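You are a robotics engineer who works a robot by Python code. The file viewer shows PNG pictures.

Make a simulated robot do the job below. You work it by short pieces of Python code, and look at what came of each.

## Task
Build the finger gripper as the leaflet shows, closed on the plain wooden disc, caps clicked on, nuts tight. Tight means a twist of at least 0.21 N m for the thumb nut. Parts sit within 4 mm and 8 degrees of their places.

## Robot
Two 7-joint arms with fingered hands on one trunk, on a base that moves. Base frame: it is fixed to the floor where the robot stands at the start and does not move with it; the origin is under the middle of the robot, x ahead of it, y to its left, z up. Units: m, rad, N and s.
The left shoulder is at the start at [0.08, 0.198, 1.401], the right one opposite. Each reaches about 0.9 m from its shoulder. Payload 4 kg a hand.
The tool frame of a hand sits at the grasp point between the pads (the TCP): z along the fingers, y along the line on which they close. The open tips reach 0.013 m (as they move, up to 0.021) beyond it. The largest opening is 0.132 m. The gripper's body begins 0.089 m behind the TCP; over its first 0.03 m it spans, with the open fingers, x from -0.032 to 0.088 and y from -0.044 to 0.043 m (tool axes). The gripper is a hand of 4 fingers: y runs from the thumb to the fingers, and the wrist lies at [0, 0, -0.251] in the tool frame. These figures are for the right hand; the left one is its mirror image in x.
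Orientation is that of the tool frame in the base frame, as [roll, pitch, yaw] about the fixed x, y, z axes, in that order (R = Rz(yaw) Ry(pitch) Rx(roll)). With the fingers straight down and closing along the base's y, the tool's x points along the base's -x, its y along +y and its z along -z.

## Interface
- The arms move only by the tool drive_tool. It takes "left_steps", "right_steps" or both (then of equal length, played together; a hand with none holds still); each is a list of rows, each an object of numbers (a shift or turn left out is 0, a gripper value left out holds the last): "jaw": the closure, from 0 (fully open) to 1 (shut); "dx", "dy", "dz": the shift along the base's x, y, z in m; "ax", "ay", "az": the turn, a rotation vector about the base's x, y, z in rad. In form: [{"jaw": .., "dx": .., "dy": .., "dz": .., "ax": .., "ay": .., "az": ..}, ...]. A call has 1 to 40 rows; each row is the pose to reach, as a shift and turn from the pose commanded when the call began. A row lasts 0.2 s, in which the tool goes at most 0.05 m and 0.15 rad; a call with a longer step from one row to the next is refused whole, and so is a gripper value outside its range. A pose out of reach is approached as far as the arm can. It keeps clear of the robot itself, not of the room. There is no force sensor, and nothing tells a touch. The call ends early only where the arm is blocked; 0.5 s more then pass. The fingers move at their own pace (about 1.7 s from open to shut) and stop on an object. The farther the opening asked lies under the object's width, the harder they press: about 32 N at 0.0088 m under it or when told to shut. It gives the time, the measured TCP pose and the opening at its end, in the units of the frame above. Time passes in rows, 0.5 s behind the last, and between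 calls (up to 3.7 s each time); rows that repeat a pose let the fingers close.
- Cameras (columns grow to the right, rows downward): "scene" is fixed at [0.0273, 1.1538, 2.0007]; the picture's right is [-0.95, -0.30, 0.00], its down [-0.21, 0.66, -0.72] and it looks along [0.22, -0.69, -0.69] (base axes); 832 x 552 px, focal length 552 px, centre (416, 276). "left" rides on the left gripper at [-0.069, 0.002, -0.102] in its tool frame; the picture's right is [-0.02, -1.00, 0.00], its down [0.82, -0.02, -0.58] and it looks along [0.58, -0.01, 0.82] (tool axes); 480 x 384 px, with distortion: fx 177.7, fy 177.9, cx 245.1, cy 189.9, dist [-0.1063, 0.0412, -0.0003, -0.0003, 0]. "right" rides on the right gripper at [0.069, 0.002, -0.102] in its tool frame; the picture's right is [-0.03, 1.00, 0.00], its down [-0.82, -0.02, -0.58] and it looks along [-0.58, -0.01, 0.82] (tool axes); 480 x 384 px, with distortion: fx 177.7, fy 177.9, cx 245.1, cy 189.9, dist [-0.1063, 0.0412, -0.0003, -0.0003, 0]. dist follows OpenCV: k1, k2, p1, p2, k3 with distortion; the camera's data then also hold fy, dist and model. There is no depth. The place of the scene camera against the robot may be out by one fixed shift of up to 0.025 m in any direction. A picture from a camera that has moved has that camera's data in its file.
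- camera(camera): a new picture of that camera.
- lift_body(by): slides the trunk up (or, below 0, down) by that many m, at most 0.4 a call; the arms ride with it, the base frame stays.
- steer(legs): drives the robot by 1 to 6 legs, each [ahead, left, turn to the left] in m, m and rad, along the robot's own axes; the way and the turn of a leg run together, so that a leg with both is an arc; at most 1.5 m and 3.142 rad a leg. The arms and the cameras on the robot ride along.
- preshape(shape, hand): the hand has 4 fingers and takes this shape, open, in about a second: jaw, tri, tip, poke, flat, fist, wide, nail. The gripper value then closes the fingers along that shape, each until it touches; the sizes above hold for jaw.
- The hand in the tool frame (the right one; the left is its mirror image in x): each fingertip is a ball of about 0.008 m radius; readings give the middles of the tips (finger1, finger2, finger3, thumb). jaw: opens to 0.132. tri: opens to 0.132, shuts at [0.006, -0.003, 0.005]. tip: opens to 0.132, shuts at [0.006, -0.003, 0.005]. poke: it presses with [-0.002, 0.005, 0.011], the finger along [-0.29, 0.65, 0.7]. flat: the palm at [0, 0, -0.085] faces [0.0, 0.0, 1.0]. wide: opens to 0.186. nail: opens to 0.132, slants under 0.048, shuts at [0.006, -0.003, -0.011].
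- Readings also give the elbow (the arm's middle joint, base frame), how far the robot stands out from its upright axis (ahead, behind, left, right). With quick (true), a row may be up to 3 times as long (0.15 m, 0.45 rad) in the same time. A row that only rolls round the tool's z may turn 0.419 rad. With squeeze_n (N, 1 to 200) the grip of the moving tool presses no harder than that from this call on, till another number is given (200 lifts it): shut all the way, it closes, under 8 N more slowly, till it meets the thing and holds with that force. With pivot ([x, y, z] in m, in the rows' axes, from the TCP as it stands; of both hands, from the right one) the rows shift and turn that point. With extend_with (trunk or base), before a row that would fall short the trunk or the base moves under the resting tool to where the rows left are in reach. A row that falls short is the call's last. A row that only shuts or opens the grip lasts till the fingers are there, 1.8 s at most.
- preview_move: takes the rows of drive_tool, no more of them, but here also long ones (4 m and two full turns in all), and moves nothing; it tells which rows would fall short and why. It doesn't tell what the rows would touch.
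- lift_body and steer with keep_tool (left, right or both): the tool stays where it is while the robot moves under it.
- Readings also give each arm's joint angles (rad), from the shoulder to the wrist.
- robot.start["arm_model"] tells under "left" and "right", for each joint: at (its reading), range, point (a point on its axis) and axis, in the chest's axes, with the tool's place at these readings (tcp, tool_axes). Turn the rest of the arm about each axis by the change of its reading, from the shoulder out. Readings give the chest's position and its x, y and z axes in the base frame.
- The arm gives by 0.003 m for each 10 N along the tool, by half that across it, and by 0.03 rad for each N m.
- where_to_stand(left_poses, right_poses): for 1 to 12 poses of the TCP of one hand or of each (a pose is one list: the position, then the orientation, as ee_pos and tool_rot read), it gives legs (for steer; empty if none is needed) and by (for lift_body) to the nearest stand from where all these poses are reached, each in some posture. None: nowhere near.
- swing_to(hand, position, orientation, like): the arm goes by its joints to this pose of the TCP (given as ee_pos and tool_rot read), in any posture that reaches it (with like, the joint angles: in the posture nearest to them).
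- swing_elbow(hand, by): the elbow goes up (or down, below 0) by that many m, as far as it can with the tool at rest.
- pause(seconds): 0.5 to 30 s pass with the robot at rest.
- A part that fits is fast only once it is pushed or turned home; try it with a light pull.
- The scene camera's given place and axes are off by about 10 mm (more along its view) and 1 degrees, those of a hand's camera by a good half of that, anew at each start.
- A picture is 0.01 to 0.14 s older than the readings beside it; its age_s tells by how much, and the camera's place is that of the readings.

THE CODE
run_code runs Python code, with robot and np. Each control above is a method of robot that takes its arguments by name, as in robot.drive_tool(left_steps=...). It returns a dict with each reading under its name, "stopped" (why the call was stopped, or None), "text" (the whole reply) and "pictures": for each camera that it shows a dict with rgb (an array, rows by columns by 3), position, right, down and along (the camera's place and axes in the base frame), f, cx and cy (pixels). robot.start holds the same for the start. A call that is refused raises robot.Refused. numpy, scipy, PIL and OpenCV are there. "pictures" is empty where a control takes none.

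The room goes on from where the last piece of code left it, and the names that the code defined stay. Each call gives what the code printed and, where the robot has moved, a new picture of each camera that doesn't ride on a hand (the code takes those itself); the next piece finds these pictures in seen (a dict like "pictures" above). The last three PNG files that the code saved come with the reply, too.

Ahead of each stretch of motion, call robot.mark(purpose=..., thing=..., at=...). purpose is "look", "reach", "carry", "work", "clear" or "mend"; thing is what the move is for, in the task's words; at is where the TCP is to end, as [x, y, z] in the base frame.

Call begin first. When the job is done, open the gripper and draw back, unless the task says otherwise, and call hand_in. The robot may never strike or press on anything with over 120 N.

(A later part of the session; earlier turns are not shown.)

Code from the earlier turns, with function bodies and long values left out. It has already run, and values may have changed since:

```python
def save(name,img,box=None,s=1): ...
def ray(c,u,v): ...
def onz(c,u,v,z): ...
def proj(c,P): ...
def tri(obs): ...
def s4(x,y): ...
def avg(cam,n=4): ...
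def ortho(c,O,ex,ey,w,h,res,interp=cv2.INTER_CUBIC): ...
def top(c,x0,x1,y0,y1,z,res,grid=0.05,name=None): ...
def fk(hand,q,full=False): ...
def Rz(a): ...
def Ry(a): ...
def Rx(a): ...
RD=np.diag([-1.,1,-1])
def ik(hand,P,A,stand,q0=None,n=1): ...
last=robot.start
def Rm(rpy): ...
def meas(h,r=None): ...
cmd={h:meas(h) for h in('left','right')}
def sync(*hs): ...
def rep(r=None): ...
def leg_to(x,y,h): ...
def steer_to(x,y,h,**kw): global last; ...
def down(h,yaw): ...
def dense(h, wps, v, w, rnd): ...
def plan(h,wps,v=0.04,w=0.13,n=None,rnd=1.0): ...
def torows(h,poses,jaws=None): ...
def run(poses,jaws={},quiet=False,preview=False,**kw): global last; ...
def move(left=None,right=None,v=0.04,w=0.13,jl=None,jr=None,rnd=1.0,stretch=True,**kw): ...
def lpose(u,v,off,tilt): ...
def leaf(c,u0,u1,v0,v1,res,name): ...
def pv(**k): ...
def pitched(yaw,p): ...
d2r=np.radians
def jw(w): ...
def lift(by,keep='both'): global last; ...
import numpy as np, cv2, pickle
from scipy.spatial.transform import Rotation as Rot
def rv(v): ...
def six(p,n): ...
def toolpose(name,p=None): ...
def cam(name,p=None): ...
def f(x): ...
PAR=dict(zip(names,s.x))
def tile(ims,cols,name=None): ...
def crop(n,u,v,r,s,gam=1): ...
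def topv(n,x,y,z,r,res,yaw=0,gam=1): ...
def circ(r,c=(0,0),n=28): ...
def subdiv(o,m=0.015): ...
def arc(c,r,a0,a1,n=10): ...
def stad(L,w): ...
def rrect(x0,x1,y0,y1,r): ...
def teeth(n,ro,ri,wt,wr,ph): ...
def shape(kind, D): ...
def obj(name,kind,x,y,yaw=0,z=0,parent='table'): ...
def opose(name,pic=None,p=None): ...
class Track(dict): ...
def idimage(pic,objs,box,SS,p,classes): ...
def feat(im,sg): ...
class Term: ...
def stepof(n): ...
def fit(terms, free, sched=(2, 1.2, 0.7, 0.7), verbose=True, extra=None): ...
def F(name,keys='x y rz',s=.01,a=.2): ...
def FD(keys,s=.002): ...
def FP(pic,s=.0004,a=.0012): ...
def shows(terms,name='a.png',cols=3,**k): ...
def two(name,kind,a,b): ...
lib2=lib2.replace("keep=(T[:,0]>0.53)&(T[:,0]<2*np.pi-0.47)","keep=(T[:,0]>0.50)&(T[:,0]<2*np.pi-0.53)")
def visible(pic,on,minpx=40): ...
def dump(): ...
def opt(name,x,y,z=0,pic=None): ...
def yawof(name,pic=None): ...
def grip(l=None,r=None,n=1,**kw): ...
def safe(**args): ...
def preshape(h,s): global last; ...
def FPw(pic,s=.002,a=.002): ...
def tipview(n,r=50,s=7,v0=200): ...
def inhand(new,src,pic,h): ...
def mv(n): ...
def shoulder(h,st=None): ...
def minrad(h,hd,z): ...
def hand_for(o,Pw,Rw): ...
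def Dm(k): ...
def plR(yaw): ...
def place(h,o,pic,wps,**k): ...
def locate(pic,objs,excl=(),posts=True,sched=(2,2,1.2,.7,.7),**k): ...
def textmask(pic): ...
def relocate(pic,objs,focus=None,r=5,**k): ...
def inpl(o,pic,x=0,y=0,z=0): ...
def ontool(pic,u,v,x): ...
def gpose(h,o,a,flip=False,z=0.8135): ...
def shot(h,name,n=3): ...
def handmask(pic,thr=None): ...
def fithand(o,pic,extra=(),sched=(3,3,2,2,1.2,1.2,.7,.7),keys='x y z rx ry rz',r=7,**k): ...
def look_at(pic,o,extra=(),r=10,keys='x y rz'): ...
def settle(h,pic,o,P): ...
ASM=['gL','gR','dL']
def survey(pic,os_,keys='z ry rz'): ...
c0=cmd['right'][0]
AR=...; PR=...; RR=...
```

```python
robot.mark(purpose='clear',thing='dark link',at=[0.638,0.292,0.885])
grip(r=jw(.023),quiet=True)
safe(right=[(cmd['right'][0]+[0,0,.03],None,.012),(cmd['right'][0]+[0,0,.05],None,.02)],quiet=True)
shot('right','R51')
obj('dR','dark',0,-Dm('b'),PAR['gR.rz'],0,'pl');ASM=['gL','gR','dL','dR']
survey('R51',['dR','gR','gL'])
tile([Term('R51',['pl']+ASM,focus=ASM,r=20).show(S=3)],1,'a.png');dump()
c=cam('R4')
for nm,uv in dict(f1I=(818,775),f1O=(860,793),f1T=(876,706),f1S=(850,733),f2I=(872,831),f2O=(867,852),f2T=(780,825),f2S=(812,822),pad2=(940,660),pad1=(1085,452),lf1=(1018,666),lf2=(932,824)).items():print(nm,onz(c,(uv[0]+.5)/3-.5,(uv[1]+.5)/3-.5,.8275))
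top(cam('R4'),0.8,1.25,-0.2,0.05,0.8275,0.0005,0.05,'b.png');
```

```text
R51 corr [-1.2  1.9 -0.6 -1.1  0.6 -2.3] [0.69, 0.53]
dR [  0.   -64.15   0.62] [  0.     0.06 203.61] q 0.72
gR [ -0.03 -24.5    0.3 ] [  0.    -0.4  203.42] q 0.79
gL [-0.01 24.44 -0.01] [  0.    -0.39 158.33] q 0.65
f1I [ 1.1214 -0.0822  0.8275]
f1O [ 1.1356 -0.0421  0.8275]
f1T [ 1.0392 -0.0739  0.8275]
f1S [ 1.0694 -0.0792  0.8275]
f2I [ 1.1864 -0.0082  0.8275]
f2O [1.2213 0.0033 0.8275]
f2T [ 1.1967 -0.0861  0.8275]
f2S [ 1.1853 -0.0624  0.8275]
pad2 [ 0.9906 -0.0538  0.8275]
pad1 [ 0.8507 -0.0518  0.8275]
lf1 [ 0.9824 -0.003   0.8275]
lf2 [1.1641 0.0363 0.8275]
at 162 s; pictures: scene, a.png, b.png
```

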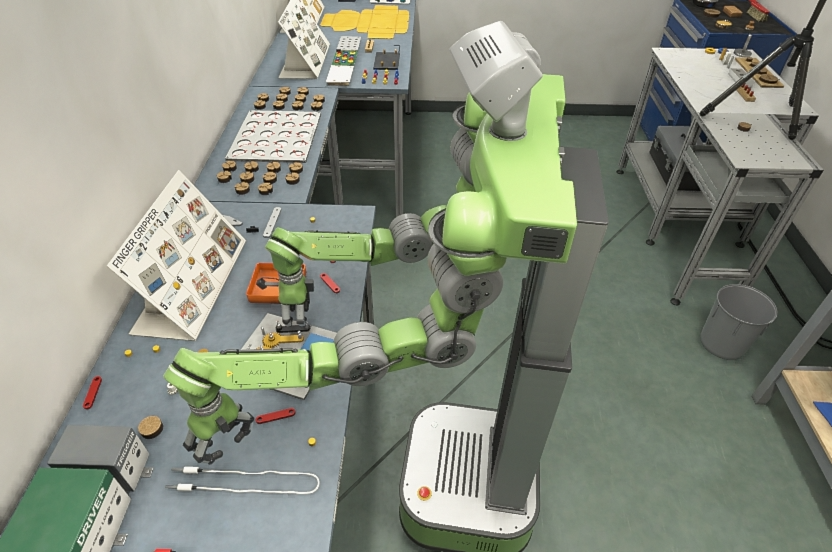

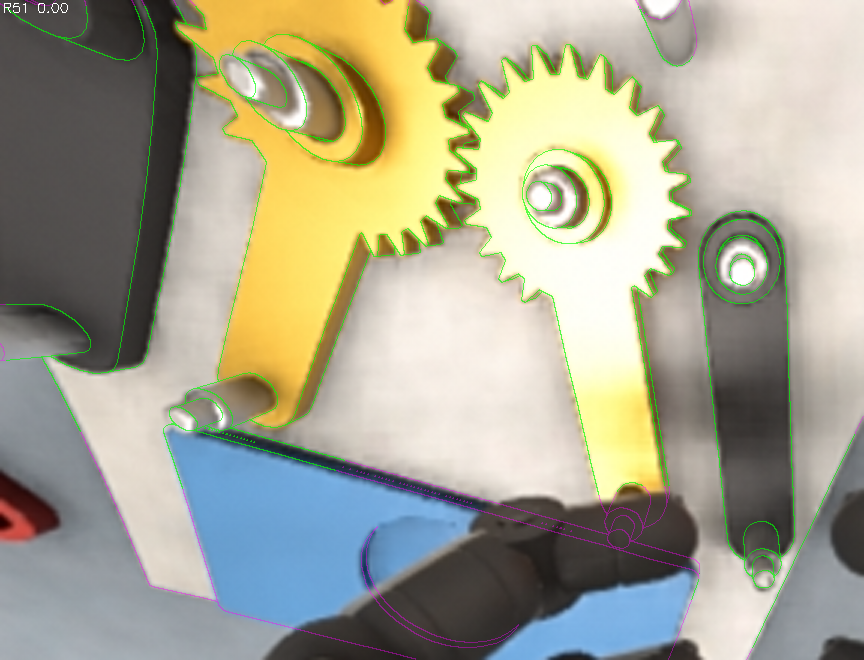

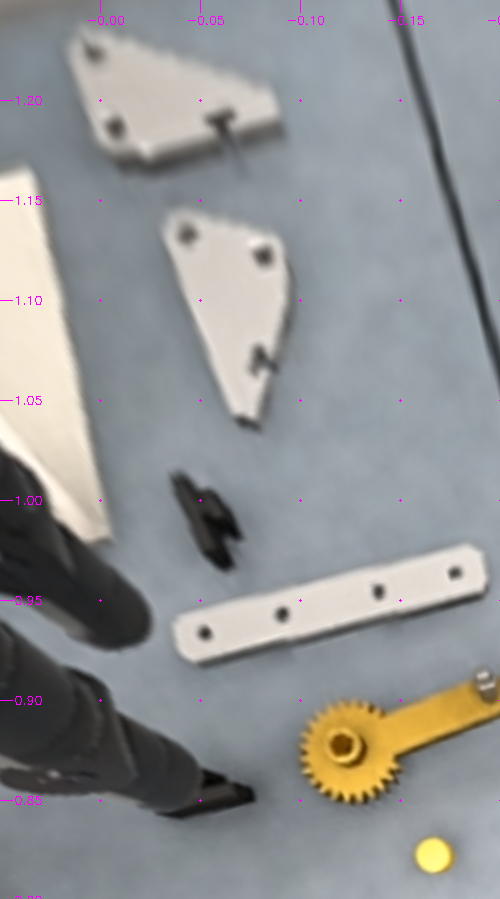

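```python
c=cam('R4');print('wall',[onz(c,u/3,v/3,.8205)[:2] for u,v in((500,870),(700,868),(880,868),(1030,866))])
NEW=(0.40,0.08,0.55)
def before(P,new):
    x,y,h=last['robot x, y, heading'];q=Rz(-new[2])@(np.array(P)-[new[0],new[1],0]);return Rz(h)@q+[x,y,0]
dh_=NEW[2]-last['robot x, y, heading'][2]
pl_=before([0.84,0.56,0.90],NEW);pr_=before([1.02,-0.13,0.90],NEW);print(pl_,pr_)
robot.mark(purpose='reach',thing='pinion',at=[0.875,0.567,0.843])
preshape('left','tip')
sync()
safe(left=[(pl_,down('left',d2r(-150)-dh_))],right=[([0.64,0.2,0.90],None),(pr_,down('right',d2r(170)-dh_))],jl=jw(.036),jr=jw(.048),rnd=2)
print(last['left_fingertips'],last['right_fingertips'])
steer_to(*NEW)
shot('left','L21');shot('right','R52')
tile([crop('L21',240,190,190,2),crop('R52',240,190,190,2)],2,'a.png')
```

```text
wall [array([ 1.3759, -0.3119]), array([ 1.3069, -0.1267]), array([1.2622, 0.0381]), array([1.2263, 0.1825])]
[0.7124 0.5008 0.9   ] [ 0.62   -0.2063  0.9   ]
None 0.1263 [[-0.0176, 0.0734, 0.0046], [0.0182, 0.0728, 0.0054], [0.0173, -0.0727, 0.0051], [-0.0182, -0.0717, 0.0055]]
t 168.4 stopped None base [0.1243, 0.2212, 0.165] chest z 1.3179
  left [0.7127 0.498  0.9022] rot [-3.138, -0.001, 0.142] w 0.0373 err mm [ 0.3 -2.8  2.2] deg [ 0.21 -0.03  0.19] q [-0.037, 0.459, 0.611, 0.735, 0.813, -2.262, -0.742]
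  right [ 0.6182 -0.2048  0.8995] rot [-3.14, -0.005, -0.568] w 0.0484 err mm [-1.8  1.5 -0.5] deg [-0.08 -0.29 -0.48] q [0.733, -0.105, 1.222, 0.707, 2.309, 2.29, -2.41]
[[-0.0183, 0.0268, 0.0051], [0.018, 0.0262, 0.0053], [0.018, -0.0264, 0.0049], [-0.0184, -0.0265, 0.005]] [[0.0185, 0.0319, -0.012], [-0.018, 0.0314, -0.0114], [-0.0177, -0.0318, -0.0115], [0.0185, -0.0323, -0.0103]]
t 171.2 stopped None base [0.3926, 0.0784, 0.553] chest z 1.3185
  left [0.8363 0.5638 0.9012] rot [3.139, 0.003, 0.534] w 0.0373 err mm [0. 0. 0.] deg [0. 0. 0.] q [-0.033, 0.468, 0.607, 0.726, 0.819, -2.264, -0.742]
  right [ 1.0198 -0.1215  0.8977] rot [-3.14, -0.004, -0.173] w 0.0484 err mm [0. 0. 0.] deg [0. 0. 0.] q [0.731, -0.105, 1.223, 0.707, 2.309, 2.292, -2.41]
at 171 s; pictures: scene, a.png
```

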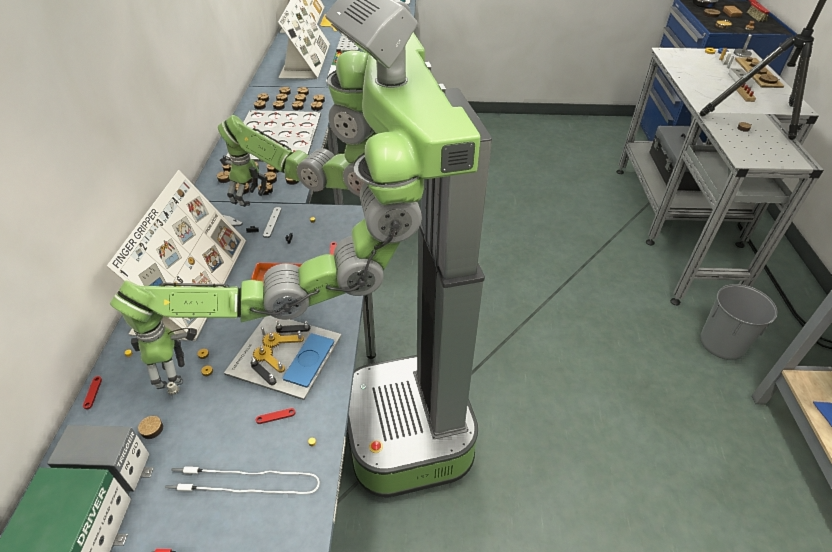

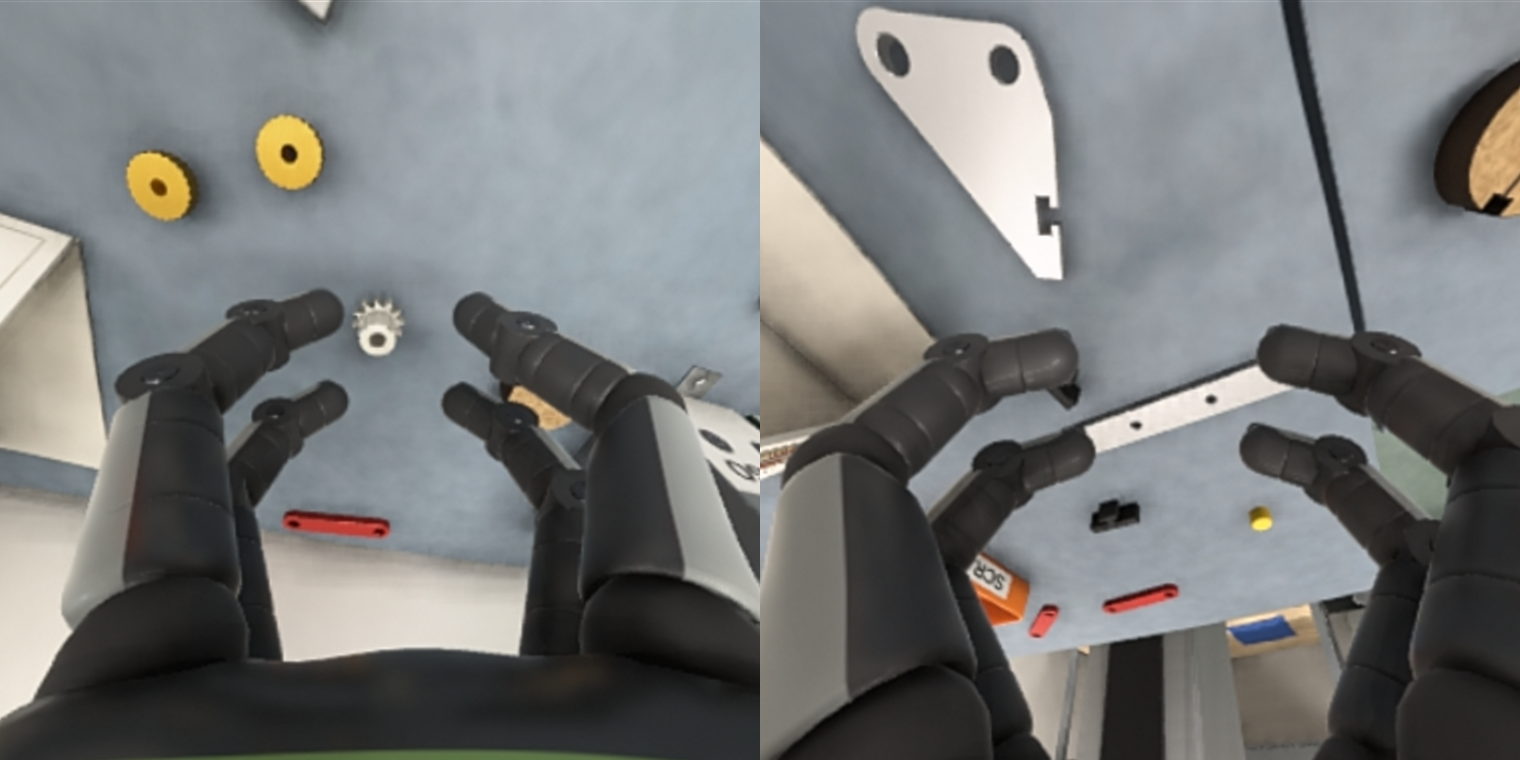

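```python
look_at('L21','pn0',r=6)
AL=down('left',d2r(-150));cx_=Rz(d2r(-150))[:,0]
PL=opt('pn0',0,0)-0.018*cx_;PL[2]=0.8428
safe(left=[(PL+[0,0,.022],AL,.02),(PL,AL,.008)],jl=jw(.032))
settle('left','L22','pn0',PL)
tile([tipview('L22',60,6,170)],1,'a.png')
```

```text
pn0 [857.1 566.3] yaw 2.6 dz 0.0 q 0.88
t 173.0 stopped None base [0.3925, 0.0784, 0.555] chest z 1.319
  left [0.8719 0.5775 0.8438] rot [3.139, 0.0, 0.525] w 0.0319 err mm [-0.8  2.2  1. ] deg [-0.13 -0.07  0.08] q [-0.045, 0.775, 0.232, 0.541, 0.602, -1.874, -0.956]
  right [ 1.0194 -0.1213  0.898 ] rot [-3.14, -0.006, -0.173] w 0.0484 err mm [-0.4  0.2  0.3] deg [-0.02 -0.11  0.  ] q [0.731, -0.105, 1.223, 0.707, 2.309, 2.292, -2.41]
tcp-aim [-0.8  0.6 -0.3] part in hand [ 17.6   0.9 -22.4] tips z [0.0051, 0.0064, 0.0051, 0.0051] w 0.0319
at 173 s; pictures: scene, a.png
```

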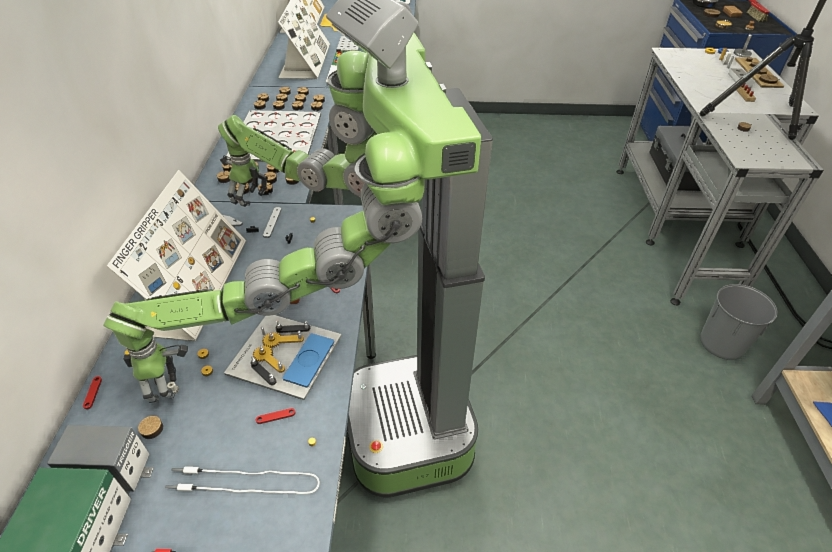

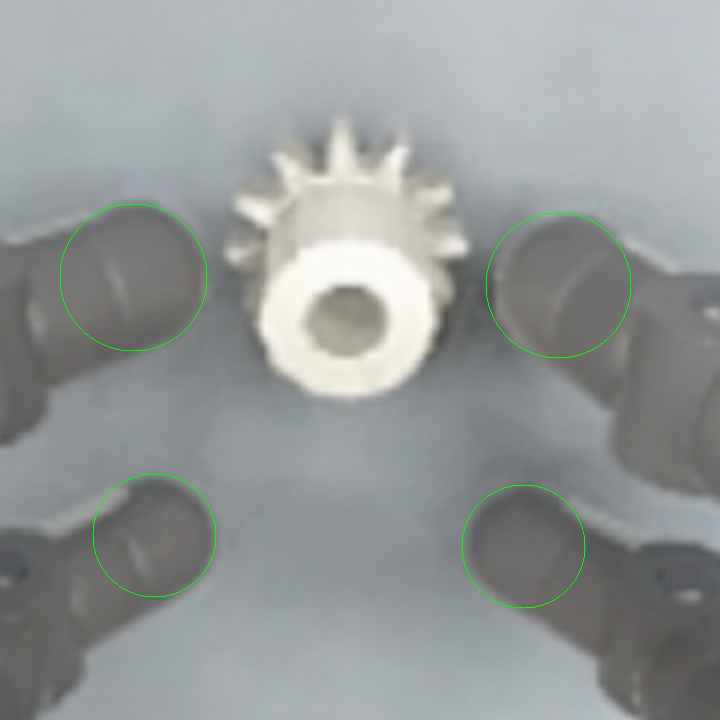

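```python
grip(l=1,n=3,squeeze_n=6,quiet=True);print(last['left_width'],last['left_fingertips'])
robot.mark(purpose='carry',thing='pinion',at=[0.745,0.339,0.855])
safe(left=[(cmd['left'][0]+[0,0,.022],None,.01)],quiet=True);print(last['time_s'],last['left_width'],last['left_fingertips'])
shot('left','L23');inhand('ph','pn0','L22','left')
t=fithand('ph','L23')
tile([tipview('L23',60,6,170),t.show(S=10)],2,'a.png')
```

```text
0.0102 [[-0.0179, 0.0148, 0.0044], [0.0183, 0.0055, 0.0039], [0.0179, -0.0063, 0.0046], [-0.0181, -0.0138, 0.0047]]
175.9 0.0095 [[-0.0179, 0.0148, 0.0044], [0.0183, 0.0055, 0.0039], [0.0179, -0.0063, 0.0046], [-0.0181, -0.0138, 0.0047]]
ph L23 [ 18.79   1.64 -22.47] [ -4.4    0.96 151.6 ] q 0.77
at 176 s; pictures: scene, a.png
```

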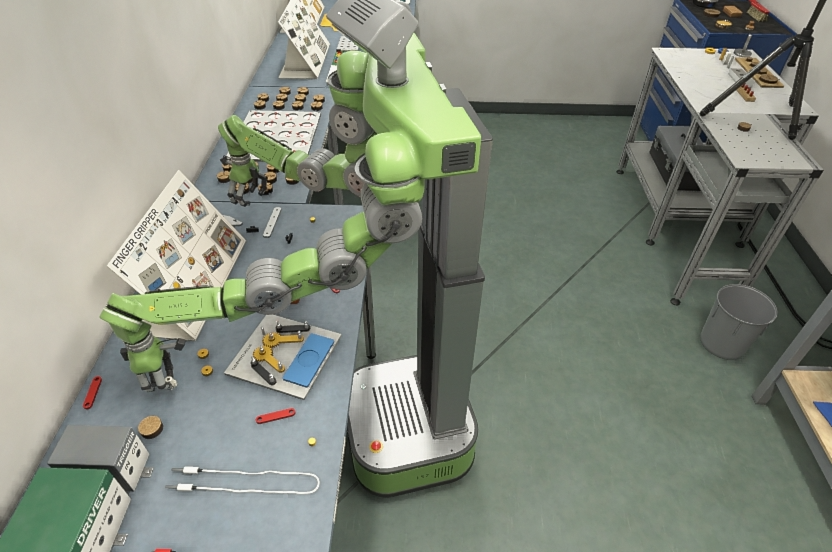

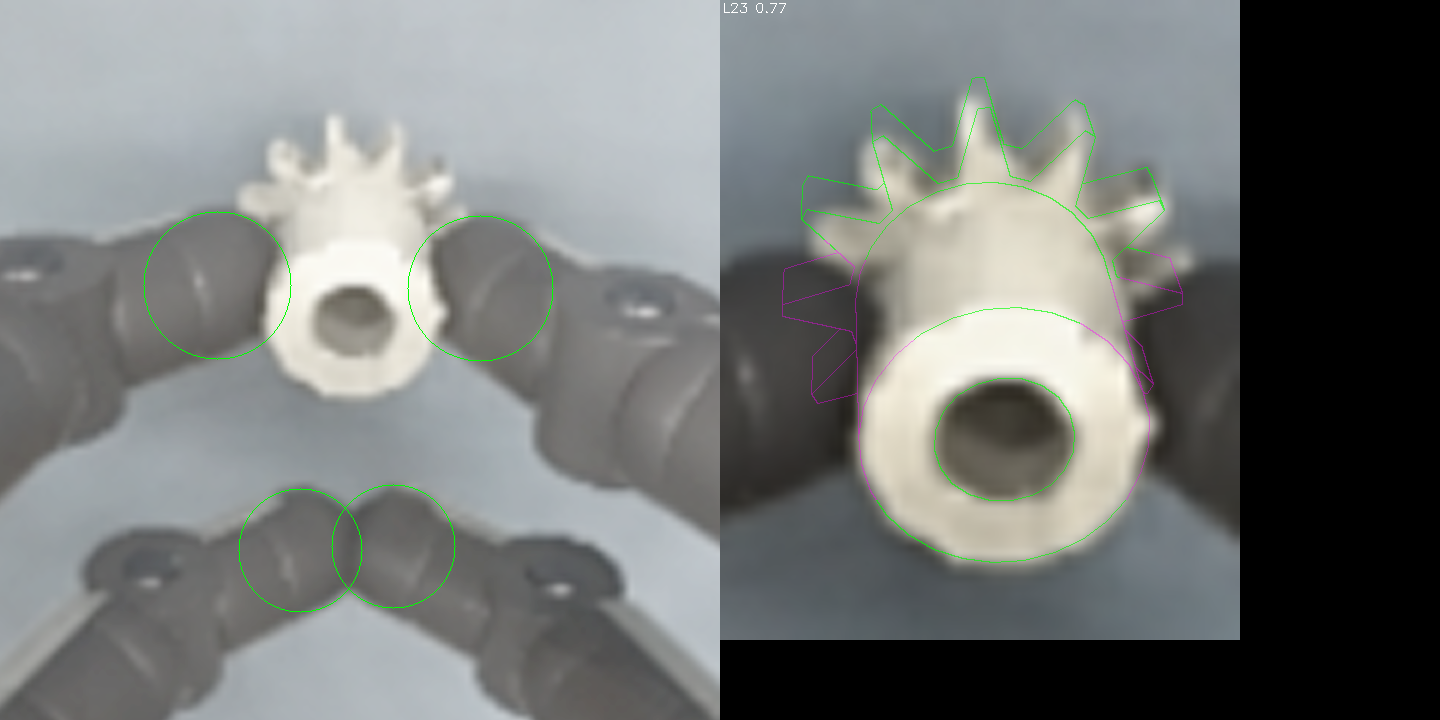

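```python
lib2=lib2.replace("T=teeth(12,D('p.ro'),D('p.ri'),D('g.wt'),D('g.wr'),0)","T=teeth(12,D('p.ro'),D('p.ri'),D('p.wt'),D('p.wr'),0)")
src=lib2[lib2.index('def shape'):lib2.index('EXTRA=globals')];exec(src);open('lib2.py','w').write(lib2)
PAR['#p.wt']=.0008;PAR['#p.wr']=.003;PAR['#p.t']=.007
T=[Term(n,'pn0',r=4,dil=3) for n in('L21','L22','L5','L6','L3','LF1')]
fr={**F('pn0'),**FD('p.ro p.ri p.wt p.wr p.t p.r p.h p.hole',.001),**FP('L21',.0007),**FP('L22',.0007)}
fit(T,fr,sched=(1.2,1,.7,.7,.5,.5))
t=Term('L23','ph',r=4,dil=1);fit([t],F('ph','x y z rx ry rz'),sched=(1.2,1,1,.7,.7,.5,.5,.5))
shows([T[0],T[1],t],cols=3,S=9)
```

```text
pn0.x=856.76(0.04|0.00) pn0.y=567.35(0.04|-0.00) pn0.rz=3.98(0.14|0.07) #p.ro=14.00(0.12|-0.01) #p.ri=9.64(0.11|-0.02) #p.wt=1.27(0.19|0.00) #p.wr=2.89(0.18|-0.02) #p.t=7.02(0.12|-0.02) #p.r=8.95(0.04|0.00) #p.h=25.34(0.08|0.00) #p.hole=4.34(0.04|0.00)
q [('L21', 0.89), ('L22', 0.83), ('L5', 0.85), ('L6', 0.8), ('L3', 0.9), ('LF1', 0.85)]
ph.x=19.19(0.19|0.14) ph.y=1.54(0.13|-0.13) ph.z=-22.25(0.27|0.13) ph.rx=-4.34(0.35|0.28) ph.ry=1.82(0.26|0.29) ph.rz=153.53(0.44|0.37)
q [('L23', 0.74)]
at 176 s; pictures: a.png
```

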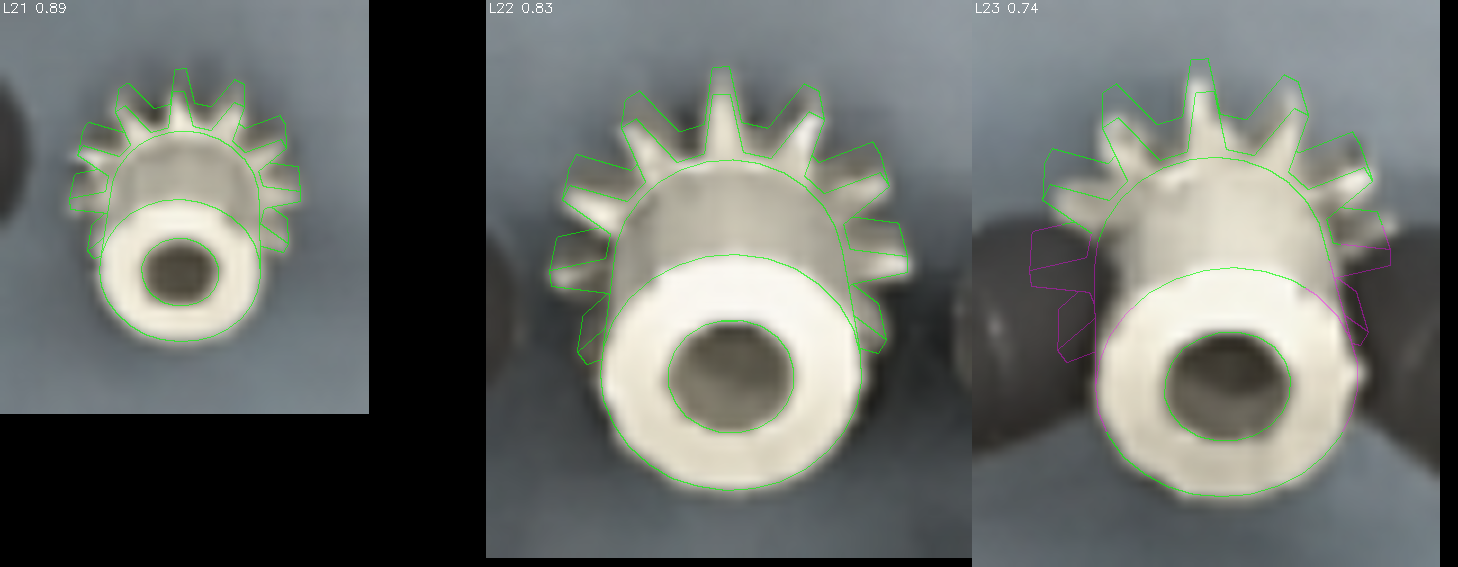

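```python
ang=np.arctan2(Dm('pp.y')+Dm('a'),Dm('pp.x'));p15=np.pi/12
off=(PAR['gR.rz']+Dm('g.ph')/.024+p15/2-ang+p15/2)%p15-p15/2
tooth=ang+np.pi-2*off;print(np.degrees([ang,off,tooth]))
yawP=tooth-d2r(180);RP=plR(yawP)
PL,AL=hand_for('ph',opt('pl',Dm('pp.x'),Dm('pp.y'),0.037),RP);print(PL,np.degrees(Rot.from_matrix(AL@RD).as_euler('xyz')))
sync('left')
safe(left=[([0.81,0.45,0.885],None),(PL+[.008,.012,.008],AL),(PL,AL,.01)],v=.03,rnd=2)
shot('left','L24')
t=Term('L24',['ph','pl']+ASM,focus='ph',r=4,dil=1);fit([t],F('ph','x y z rx ry rz'),sched=(2,1.2,1,.7,.7,.5,.5))
T=locate('L24',['ph']+ASM,sched=(3,2,2,1.2,.7,.7))
print(inpl('ph','L24'),Dm('pp.x'),Dm('pp.y'))
tile([Term('L24',['pl','ph']+ASM,focus='ph',r=60).show(S=5)],1,'a.png')
```

```text
[-21.5605  -3.8008 166.0412]
[0.7446 0.3429 0.8914] [  -3.0784    3.5636 -169.0566]
t 179.5 stopped None base [0.3925, 0.0784, 0.555] chest z 1.3167
  left [0.7447 0.3446 0.8897] rot [-3.086, -0.062, 0.194] w 0.0094 err mm [ 0.1  1.7 -1.7] deg [0.1  0.03 0.18] q [-0.461, -0.356, 1.061, 1.272, 0.901, -2.477, -0.527]
  right [ 1.0193 -0.1215  0.898 ] rot [-3.14, -0.006, -0.173] w 0.0484 err mm [-0.5  0.   0.3] deg [-0.02 -0.11  0.  ] q [0.73, -0.101, 1.225, 0.702, 2.306, 2.297, -2.41]
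ph.x=19.63(0.24|-0.14) ph.y=2.10(0.11|-0.12) ph.z=-18.83(0.36|-0.13) ph.rx=-6.06(0.27|0.27) ph.ry=-1.50(0.30|-0.03) ph.rz=154.71(0.51|0.55)
q [('L24', 0.67)]
L24 corr [-0.4 -0.3  0.7  1.3 -0.4  0.9] [0.71, 0.57]
(array([ 33.48, -37.65,  39.38]), array([ -1.58,  -3.35, -12.81])) 0.03428331963657627 -0.03812343803192988
at 180 s; pictures: scene, a.png
```

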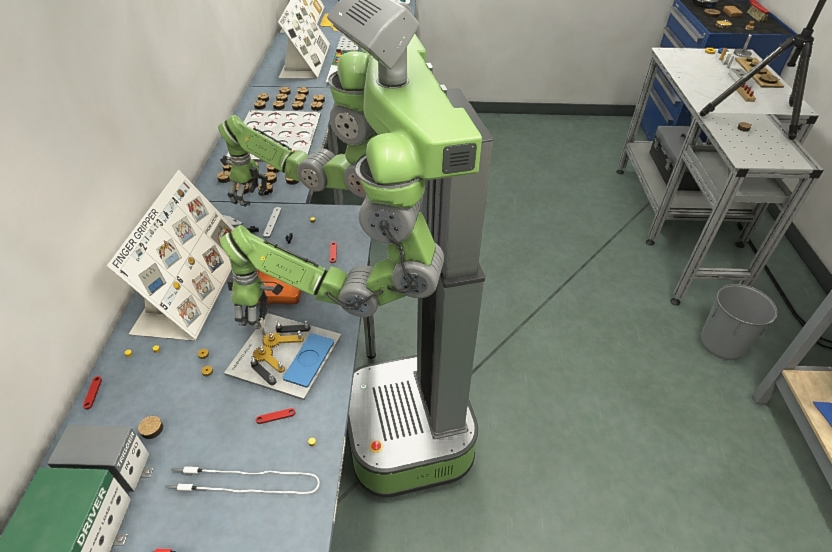

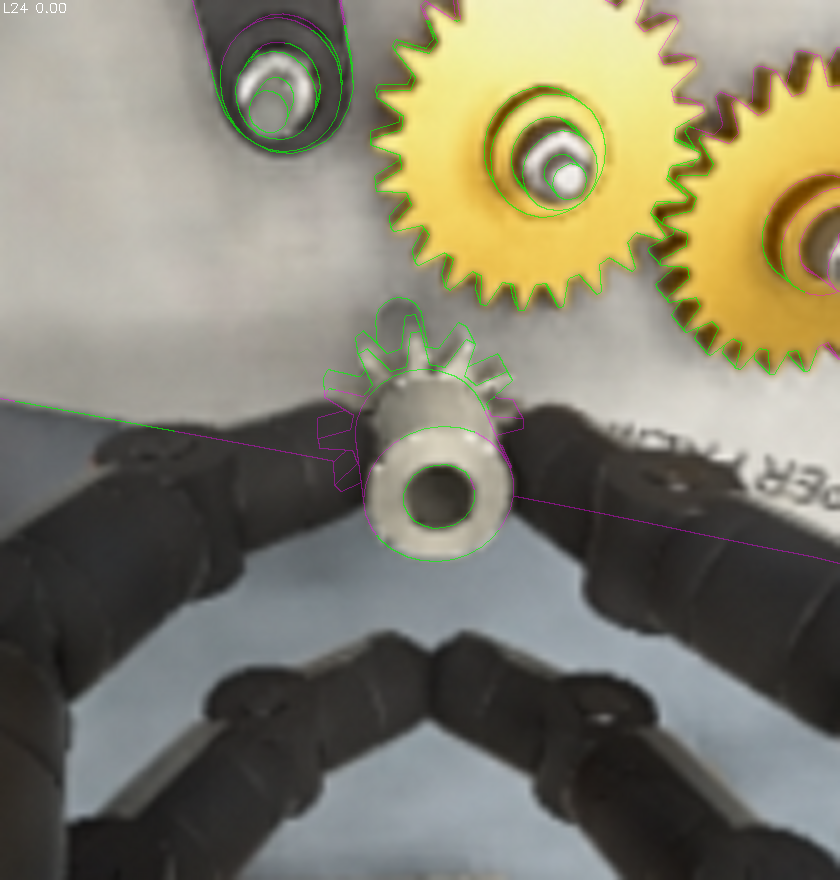

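```python
def pinch(o,hgt,x,z,sx=.0005,sz=.0003):
    def f(p):
        e=six(p,o);q=e[:3]+Rz(e[5])@Ry(e[4])@Rx(e[3])@np.array([0,0,hgt]);return np.array([(q[0]-x)/sx,(q[2]-z)/sz])
    return f
for n,ex in(('L23',[]),('L24',['pl']+ASM)):
    t=Term(n,['ph']+ex,focus='ph',r=3,dil=1,sd=.2);fit([t],F('ph','x y z rx ry rz'),sched=(1.2,1,1,.7,.7,.7,.5,.5,.5),extra=pinch('ph',.0173,.018,-.0049,sz=.00015))
print(inpl('ph','L24'),inpl('ph','L24',z=.025))
tile([crop('L23',248,168,28,12),crop('L24',248,168,28,12)],2,'a.png');shows([t],'b.png',1,S=12)
```

```text
ph.x=18.32(0.25|-0.04) ph.y=1.96(0.22|0.01) ph.z=-22.15(0.15|-0.03) ph.rx=-4.19(0.51|-0.00) ph.ry=-0.78(0.54|0.02) ph.rz=153.01(0.78|0.03)
q [('L23', 0.74)]
ph.x=18.39(0.27|0.12) ph.y=1.75(0.28|0.14) ph.z=-22.08(0.15|0.00) ph.rx=-5.92(0.63|-0.42) ph.ry=-0.67(0.56|0.23) ph.rz=155.97(0.82|-0.57)
q [('L24', 0.64)]
(array([ 34.77, -36.82,  36.24]), array([ -1.49,  -2.63, -11.49])) (array([ 33.78, -35.96,  61.21]), array([ -1.49,  -2.63, -11.49]))
at 180 s; pictures: a.png, b.png
```

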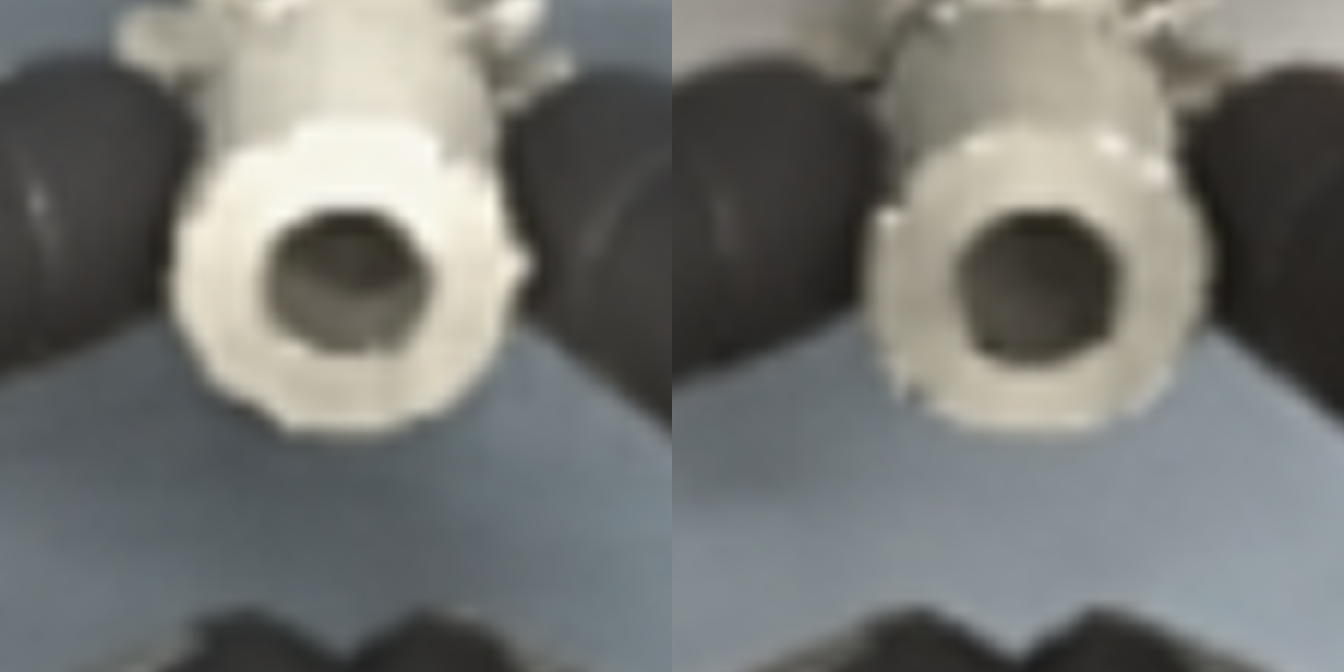

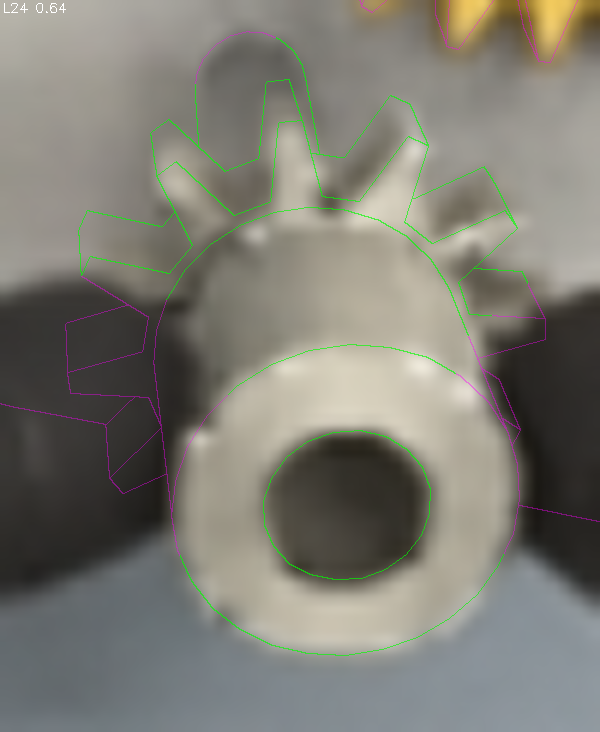

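```python
PAR['ph.x']=.0180;PAR['ph.y']=.0016;PAR['ph.ry']=d2r(-1.5)
robot.mark(purpose='work',thing='pinion',at=[0.745,0.341,0.856])
place('left','ph','L24',[(opt('pl',Dm('pp.x'),Dm('pp.y'),z),RP,v) for z,v in((.032,.002),(.022,.003))])
shot('left','L25')
t=Term('L25',['ph','pl']+ASM,focus='ph',r=5,dil=1,sd=.2);fit([t],F('ph','x y z rx ry rz',.002,.1),sched=(2,1.2,1,1,.7,.7,.7,.5))
T=locate('L25',['ph']+ASM)
print(inpl('ph','L25'),inpl('ph','L25',z=.025))
tile([crop('L24',248,150,45,8),crop('L25',248,150,45,8)],2,'a.png')
```

```text
t 181.5 stopped None base [0.3925, 0.0784, 0.553] chest z 1.3169
  left [0.7482 0.3404 0.8806] rot [-3.039, -0.016, 0.15] w 0.0098 err mm [ 3.4 -0.8  5.2] deg [-0.16  0.11 -0.1 ] q [-0.496, -0.3, 1.035, 1.203, 0.871, -2.496, -0.539]
  right [ 1.018  -0.1222  0.8987] rot [-3.14, -0.006, -0.173] w 0.0484 err mm [-1.8 -0.7  1. ] deg [-0.02 -0.11  0.  ] q [0.728, -0.099, 1.223, 0.702, 2.306, 2.295, -2.409]
ph.x=18.92(0.41|0.02) ph.y=0.98(0.22|-0.04) ph.z=-20.75(0.53|0.15) ph.rx=-6.47(0.61|0.22) ph.ry=2.28(0.55|0.01) ph.rz=155.93(0.72|0.28)
q [('L25', 0.69)]
L25 corr [-0.8  0.6  0.5  2.1 -0.8  0.3] [0.69, 0.57]
(array([ 35.85, -37.93,  29.08]), array([ -0.59,   3.81, -13.7 ])) (array([ 37.53, -38.08,  54.02]), array([ -0.59,   3.81, -13.7 ]))
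at 182 s; pictures: scene, a.png
```

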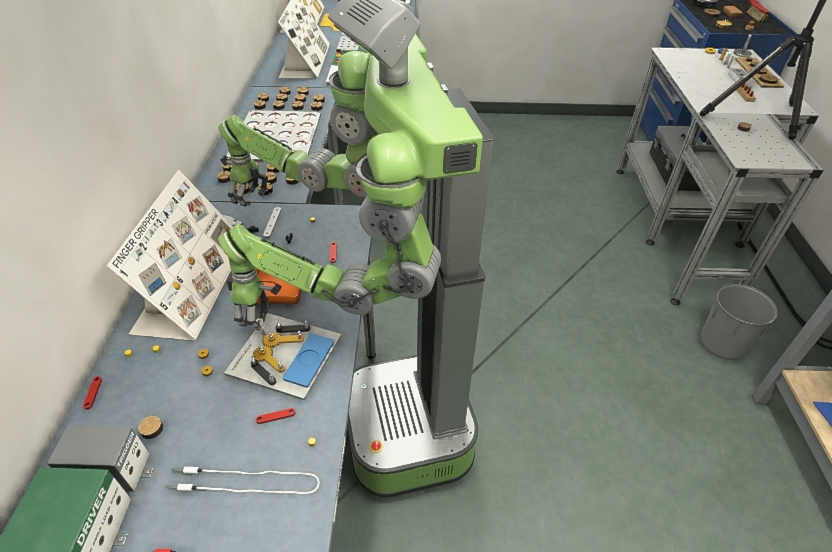

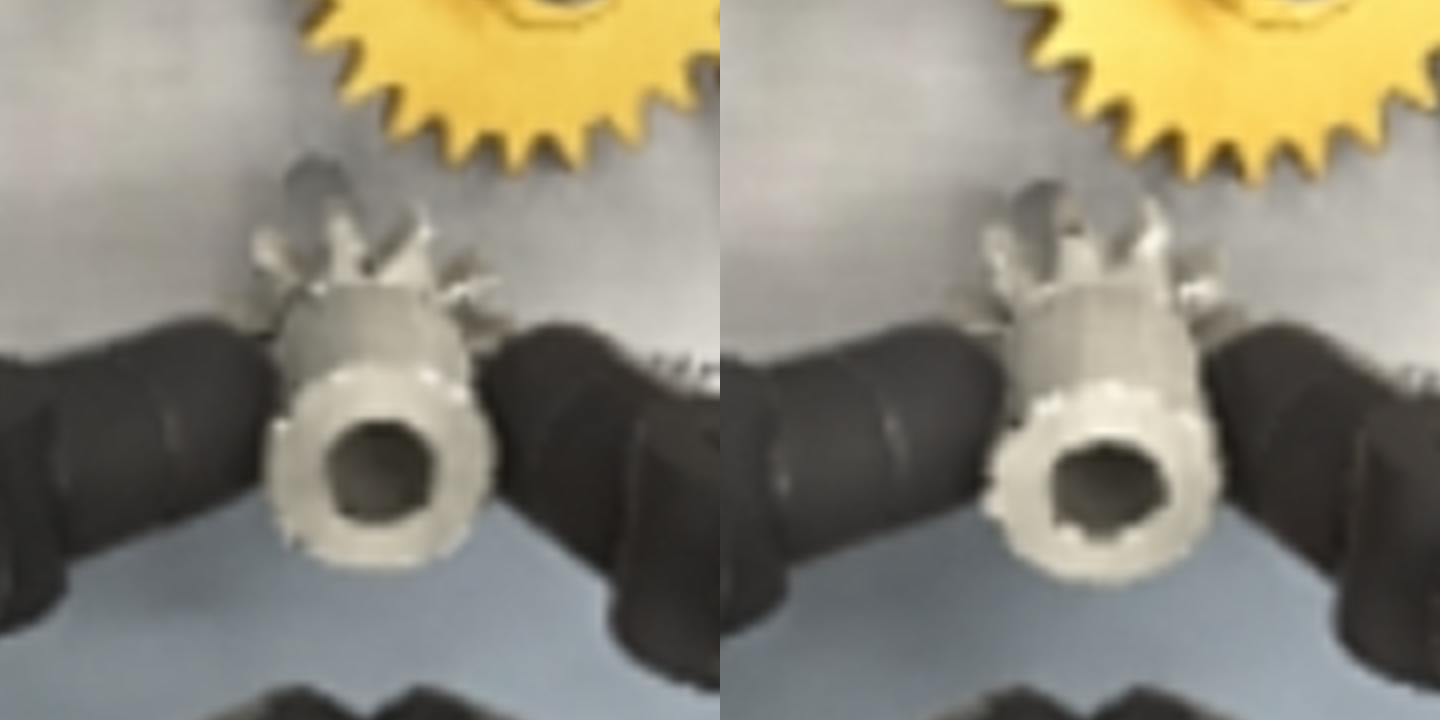

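```python
robot.mark(purpose='mend',thing='pinion',at=[0.745,0.341,0.883])
move(left=[(cmd['left'][0]+[-.0008,0,.008],None,.004)])
shot('left','L26')
t=Term('L26',['ph','pl']+ASM,focus='ph',r=5,dil=1,sd=.2);fit([t],F('ph','x y z rx ry rz',.002,.1),sched=(2,1.2,1,1,.7,.7,.7,.5),extra=pinch('ph',.0168,.018,-.0049,sz=.0005))
T=locate('L26',['ph']+ASM)
print(inpl('ph','L26'),inpl('ph','L26',z=.025))
tile([crop('L26',248,150,45,8),Term('L26',['pl','ph']+ASM,focus='ph',r=14).show(S=9)],2,'a.png')
```

```text
t 182.6 stopped None base [0.3925, 0.0784, 0.555] chest z 1.3154
  left [0.7461 0.3408 0.8832] rot [-3.036, -0.016, 0.151] w 0.0095 err mm [ 2.1 -0.4 -0.2] deg [ 0.01  0.13 -0.04] q [-0.497, -0.316, 1.052, 1.206, 0.878, -2.51, -0.527]
  right [ 1.0184 -0.1217  0.8988] rot [-3.14, -0.006, -0.173] w 0.0484 err mm [-1.4 -0.2  1.1] deg [-0.02 -0.11  0.  ] q [0.73, -0.101, 1.227, 0.702, 2.304, 2.297, -2.412]
ph.x=18.87(0.29|0.13) ph.y=1.18(0.21|-0.07) ph.z=-21.48(0.37|0.08) ph.rx=-4.48(0.48|0.12) ph.ry=1.38(0.50|0.29) ph.rz=158.18(0.80|0.09)
q [('L26', 0.69)]
L26 corr [-0.4  0.9  0.5  1.8 -1.6  0.1] [0.69, 0.56]
(array([ 34.23, -37.3 ,  30.99]), array([  1.6,   2.7, -11.5])) (array([ 35.25, -38.22,  55.96]), array([  1.6,   2.7, -11.5]))
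at 183 s; pictures: scene, a.png
```

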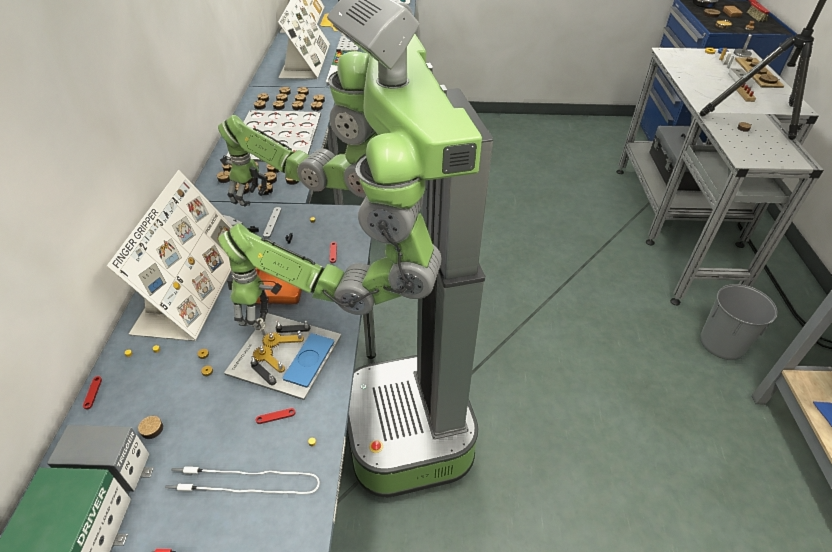

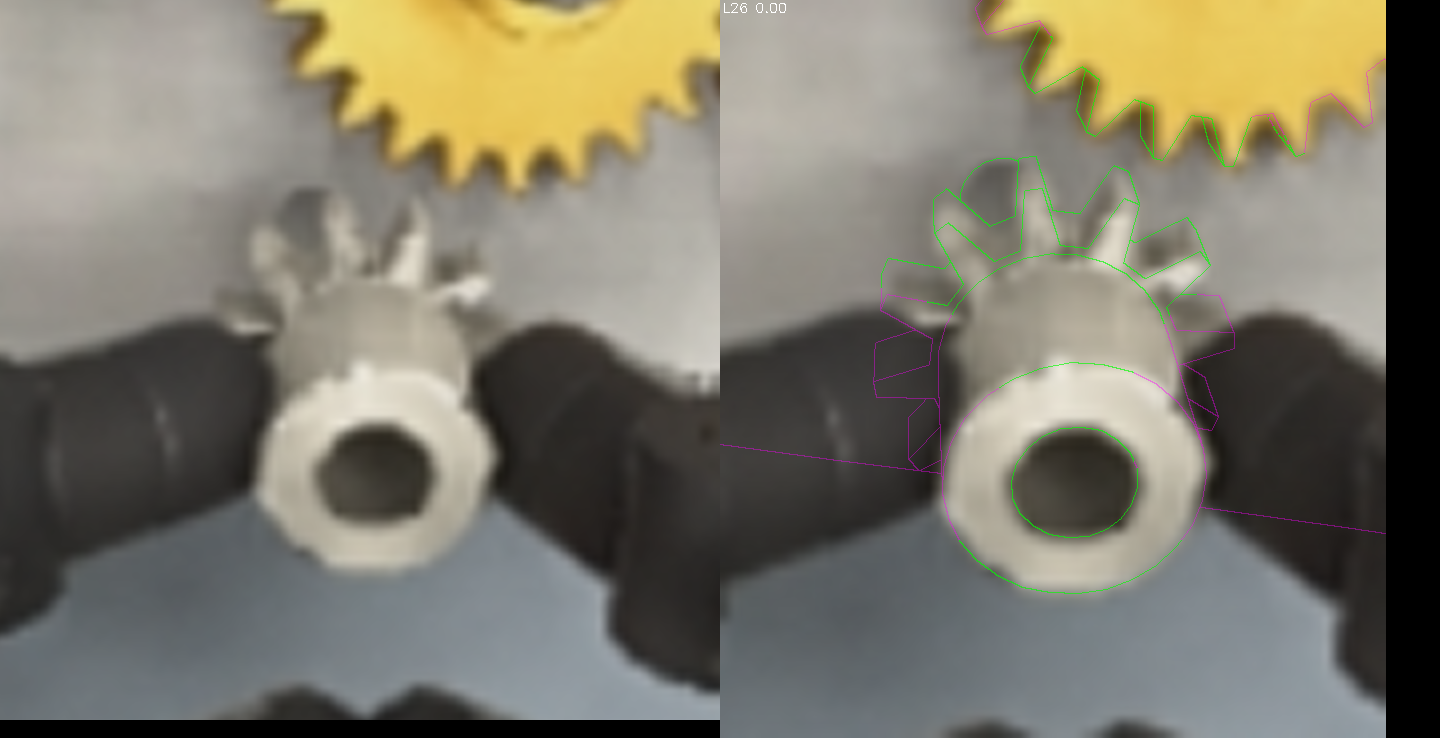

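```python
PAR['ph.x']=.0185;PAR['ph.ry']=d2r(0.3);PAR['ph.rx']=d2r(-5);PAR['ph.rz']=d2r(157.5)
robot.mark(purpose='work',thing='pinion',at=[0.745,0.341,0.856])
place('left','ph','L26',[(opt('pl',Dm('pp.x'),Dm('pp.y'),z),RP,v) for z,v in((.0312,.0005),(.0255,.002))])
shot('left','L27')
t=Term('L27',['ph','pl']+ASM,focus='ph',r=5,dil=1,sd=.2);fit([t],F('ph','x y z rx ry rz',.002,.1),sched=(2,1.2,1,1,.7,.7,.7,.5),extra=pinch('ph',.0168,.018,-.0049,sz=.0005))
T=locate('L27',['ph']+ASM)
print(inpl('ph','L27'),inpl('ph','L27',z=.025))
tile([crop('L27',248,150,45,8)],1,'a.png')
```

```text
t 184.4 stopped None base [0.3925, 0.0784, 0.555] chest z 1.3155
  left [0.7449 0.3394 0.8786] rot [-3.061, -0.037, 0.118] w 0.0098 err mm [ 0.  -1.5 -0. ] deg [ 0.1   0.08 -0.27] q [-0.482, -0.332, 1.023, 1.255, 0.869, -2.463, -0.599]
  right [ 1.0184 -0.1218  0.8987] rot [-3.14, -0.006, -0.173] w 0.0484 err mm [-1.4 -0.3  1. ] deg [-0.02 -0.11  0.  ] q [0.728, -0.101, 1.225, 0.702, 2.304, 2.297, -2.41]
ph.x=18.62(0.31|0.03) ph.y=1.30(0.24|0.08) ph.z=-21.47(0.34|0.05) ph.rx=-4.61(0.56|-0.11) ph.ry=0.64(0.57|-0.03) ph.rz=156.71(0.71|0.09)
q [('L27', 0.68)]
L27 corr [-0.6  1.3 -0.2  1.2 -0.2  1.1] [0.69, 0.56]
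(array([ 33.59, -38.31,  25.29]), array([  0.53,   0.52, -14.93])) (array([ 33.75, -38.59,  50.29]), array([  0.53,   0.52, -14.93]))
at 184 s; pictures: scene, a.png
```

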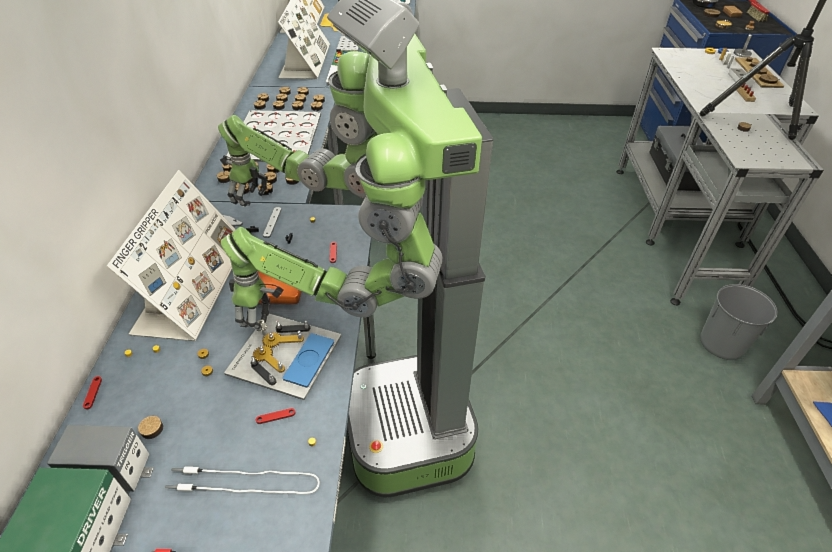

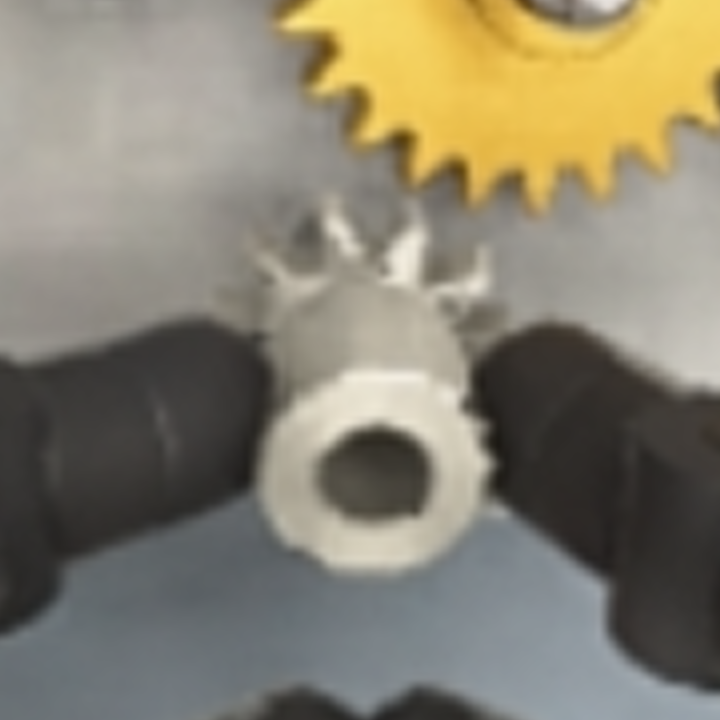

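```python
cmd['left']=toolpose('L27')
safe(left=[(cmd['left'][0]+[0.0002,0,-.016],None,.005),(cmd['left'][0]+[0.0002,0,-.0225],None,.003)])
shot('left','L28')
t=Term('L28',['ph','pl']+ASM,focus='ph',r=5,dil=1,sd=.2);T=locate('L28',['ph']+ASM)
fit([t],F('ph','x y z rx ry rz',.002,.1),sched=(2,1.2,1,1,.7,.7,.7,.5),extra=pinch('ph',.0168,.018,-.0049,sz=.0005))
print(inpl('ph','L28'),inpl('ph','L28',z=.025))
tile([crop('L28',248,150,45,8)],1,'a.png')
```

```text
t 186.3 stopped None base [0.3925, 0.0784, 0.555] chest z 1.3154
  left [0.7453 0.3411 0.8573] rot [-3.062, -0.035, 0.119] w 0.01 err mm [0.8 0.4 1.4] deg [-0.14  0.12 -0.01] q [-0.482, -0.312, 0.948, 1.264, 0.81, -2.377, -0.656]
  right [ 1.0197 -0.1206  0.8999] rot [-3.14, -0.004, -0.173] w 0.0484 err mm [-0.1  0.9  2.2] deg [0. 0. 0.] q [0.728, -0.099, 1.225, 0.702, 2.304, 2.297, -2.41]
L28 corr [-0.7 -0.  -1.4 -0.2 -2.4  0.6] [0.63, 0.51]
ph.x=18.36(0.34|0.05) ph.y=1.41(0.27|-0.01) ph.z=-21.78(0.37|0.01) ph.rx=-4.59(0.61|-0.05) ph.ry=-0.46(0.83|0.15) ph.rz=159.82(0.80|0.08)
q [('L28', 0.66)]
(array([ 34.16, -38.07,   2.53]), array([  0.4 ,  -0.91, -11.9 ])) (array([ 33.74, -38.16,  27.53]), array([  0.4 ,  -0.91, -11.9 ]))
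at 186 s; pictures: scene, a.png
```

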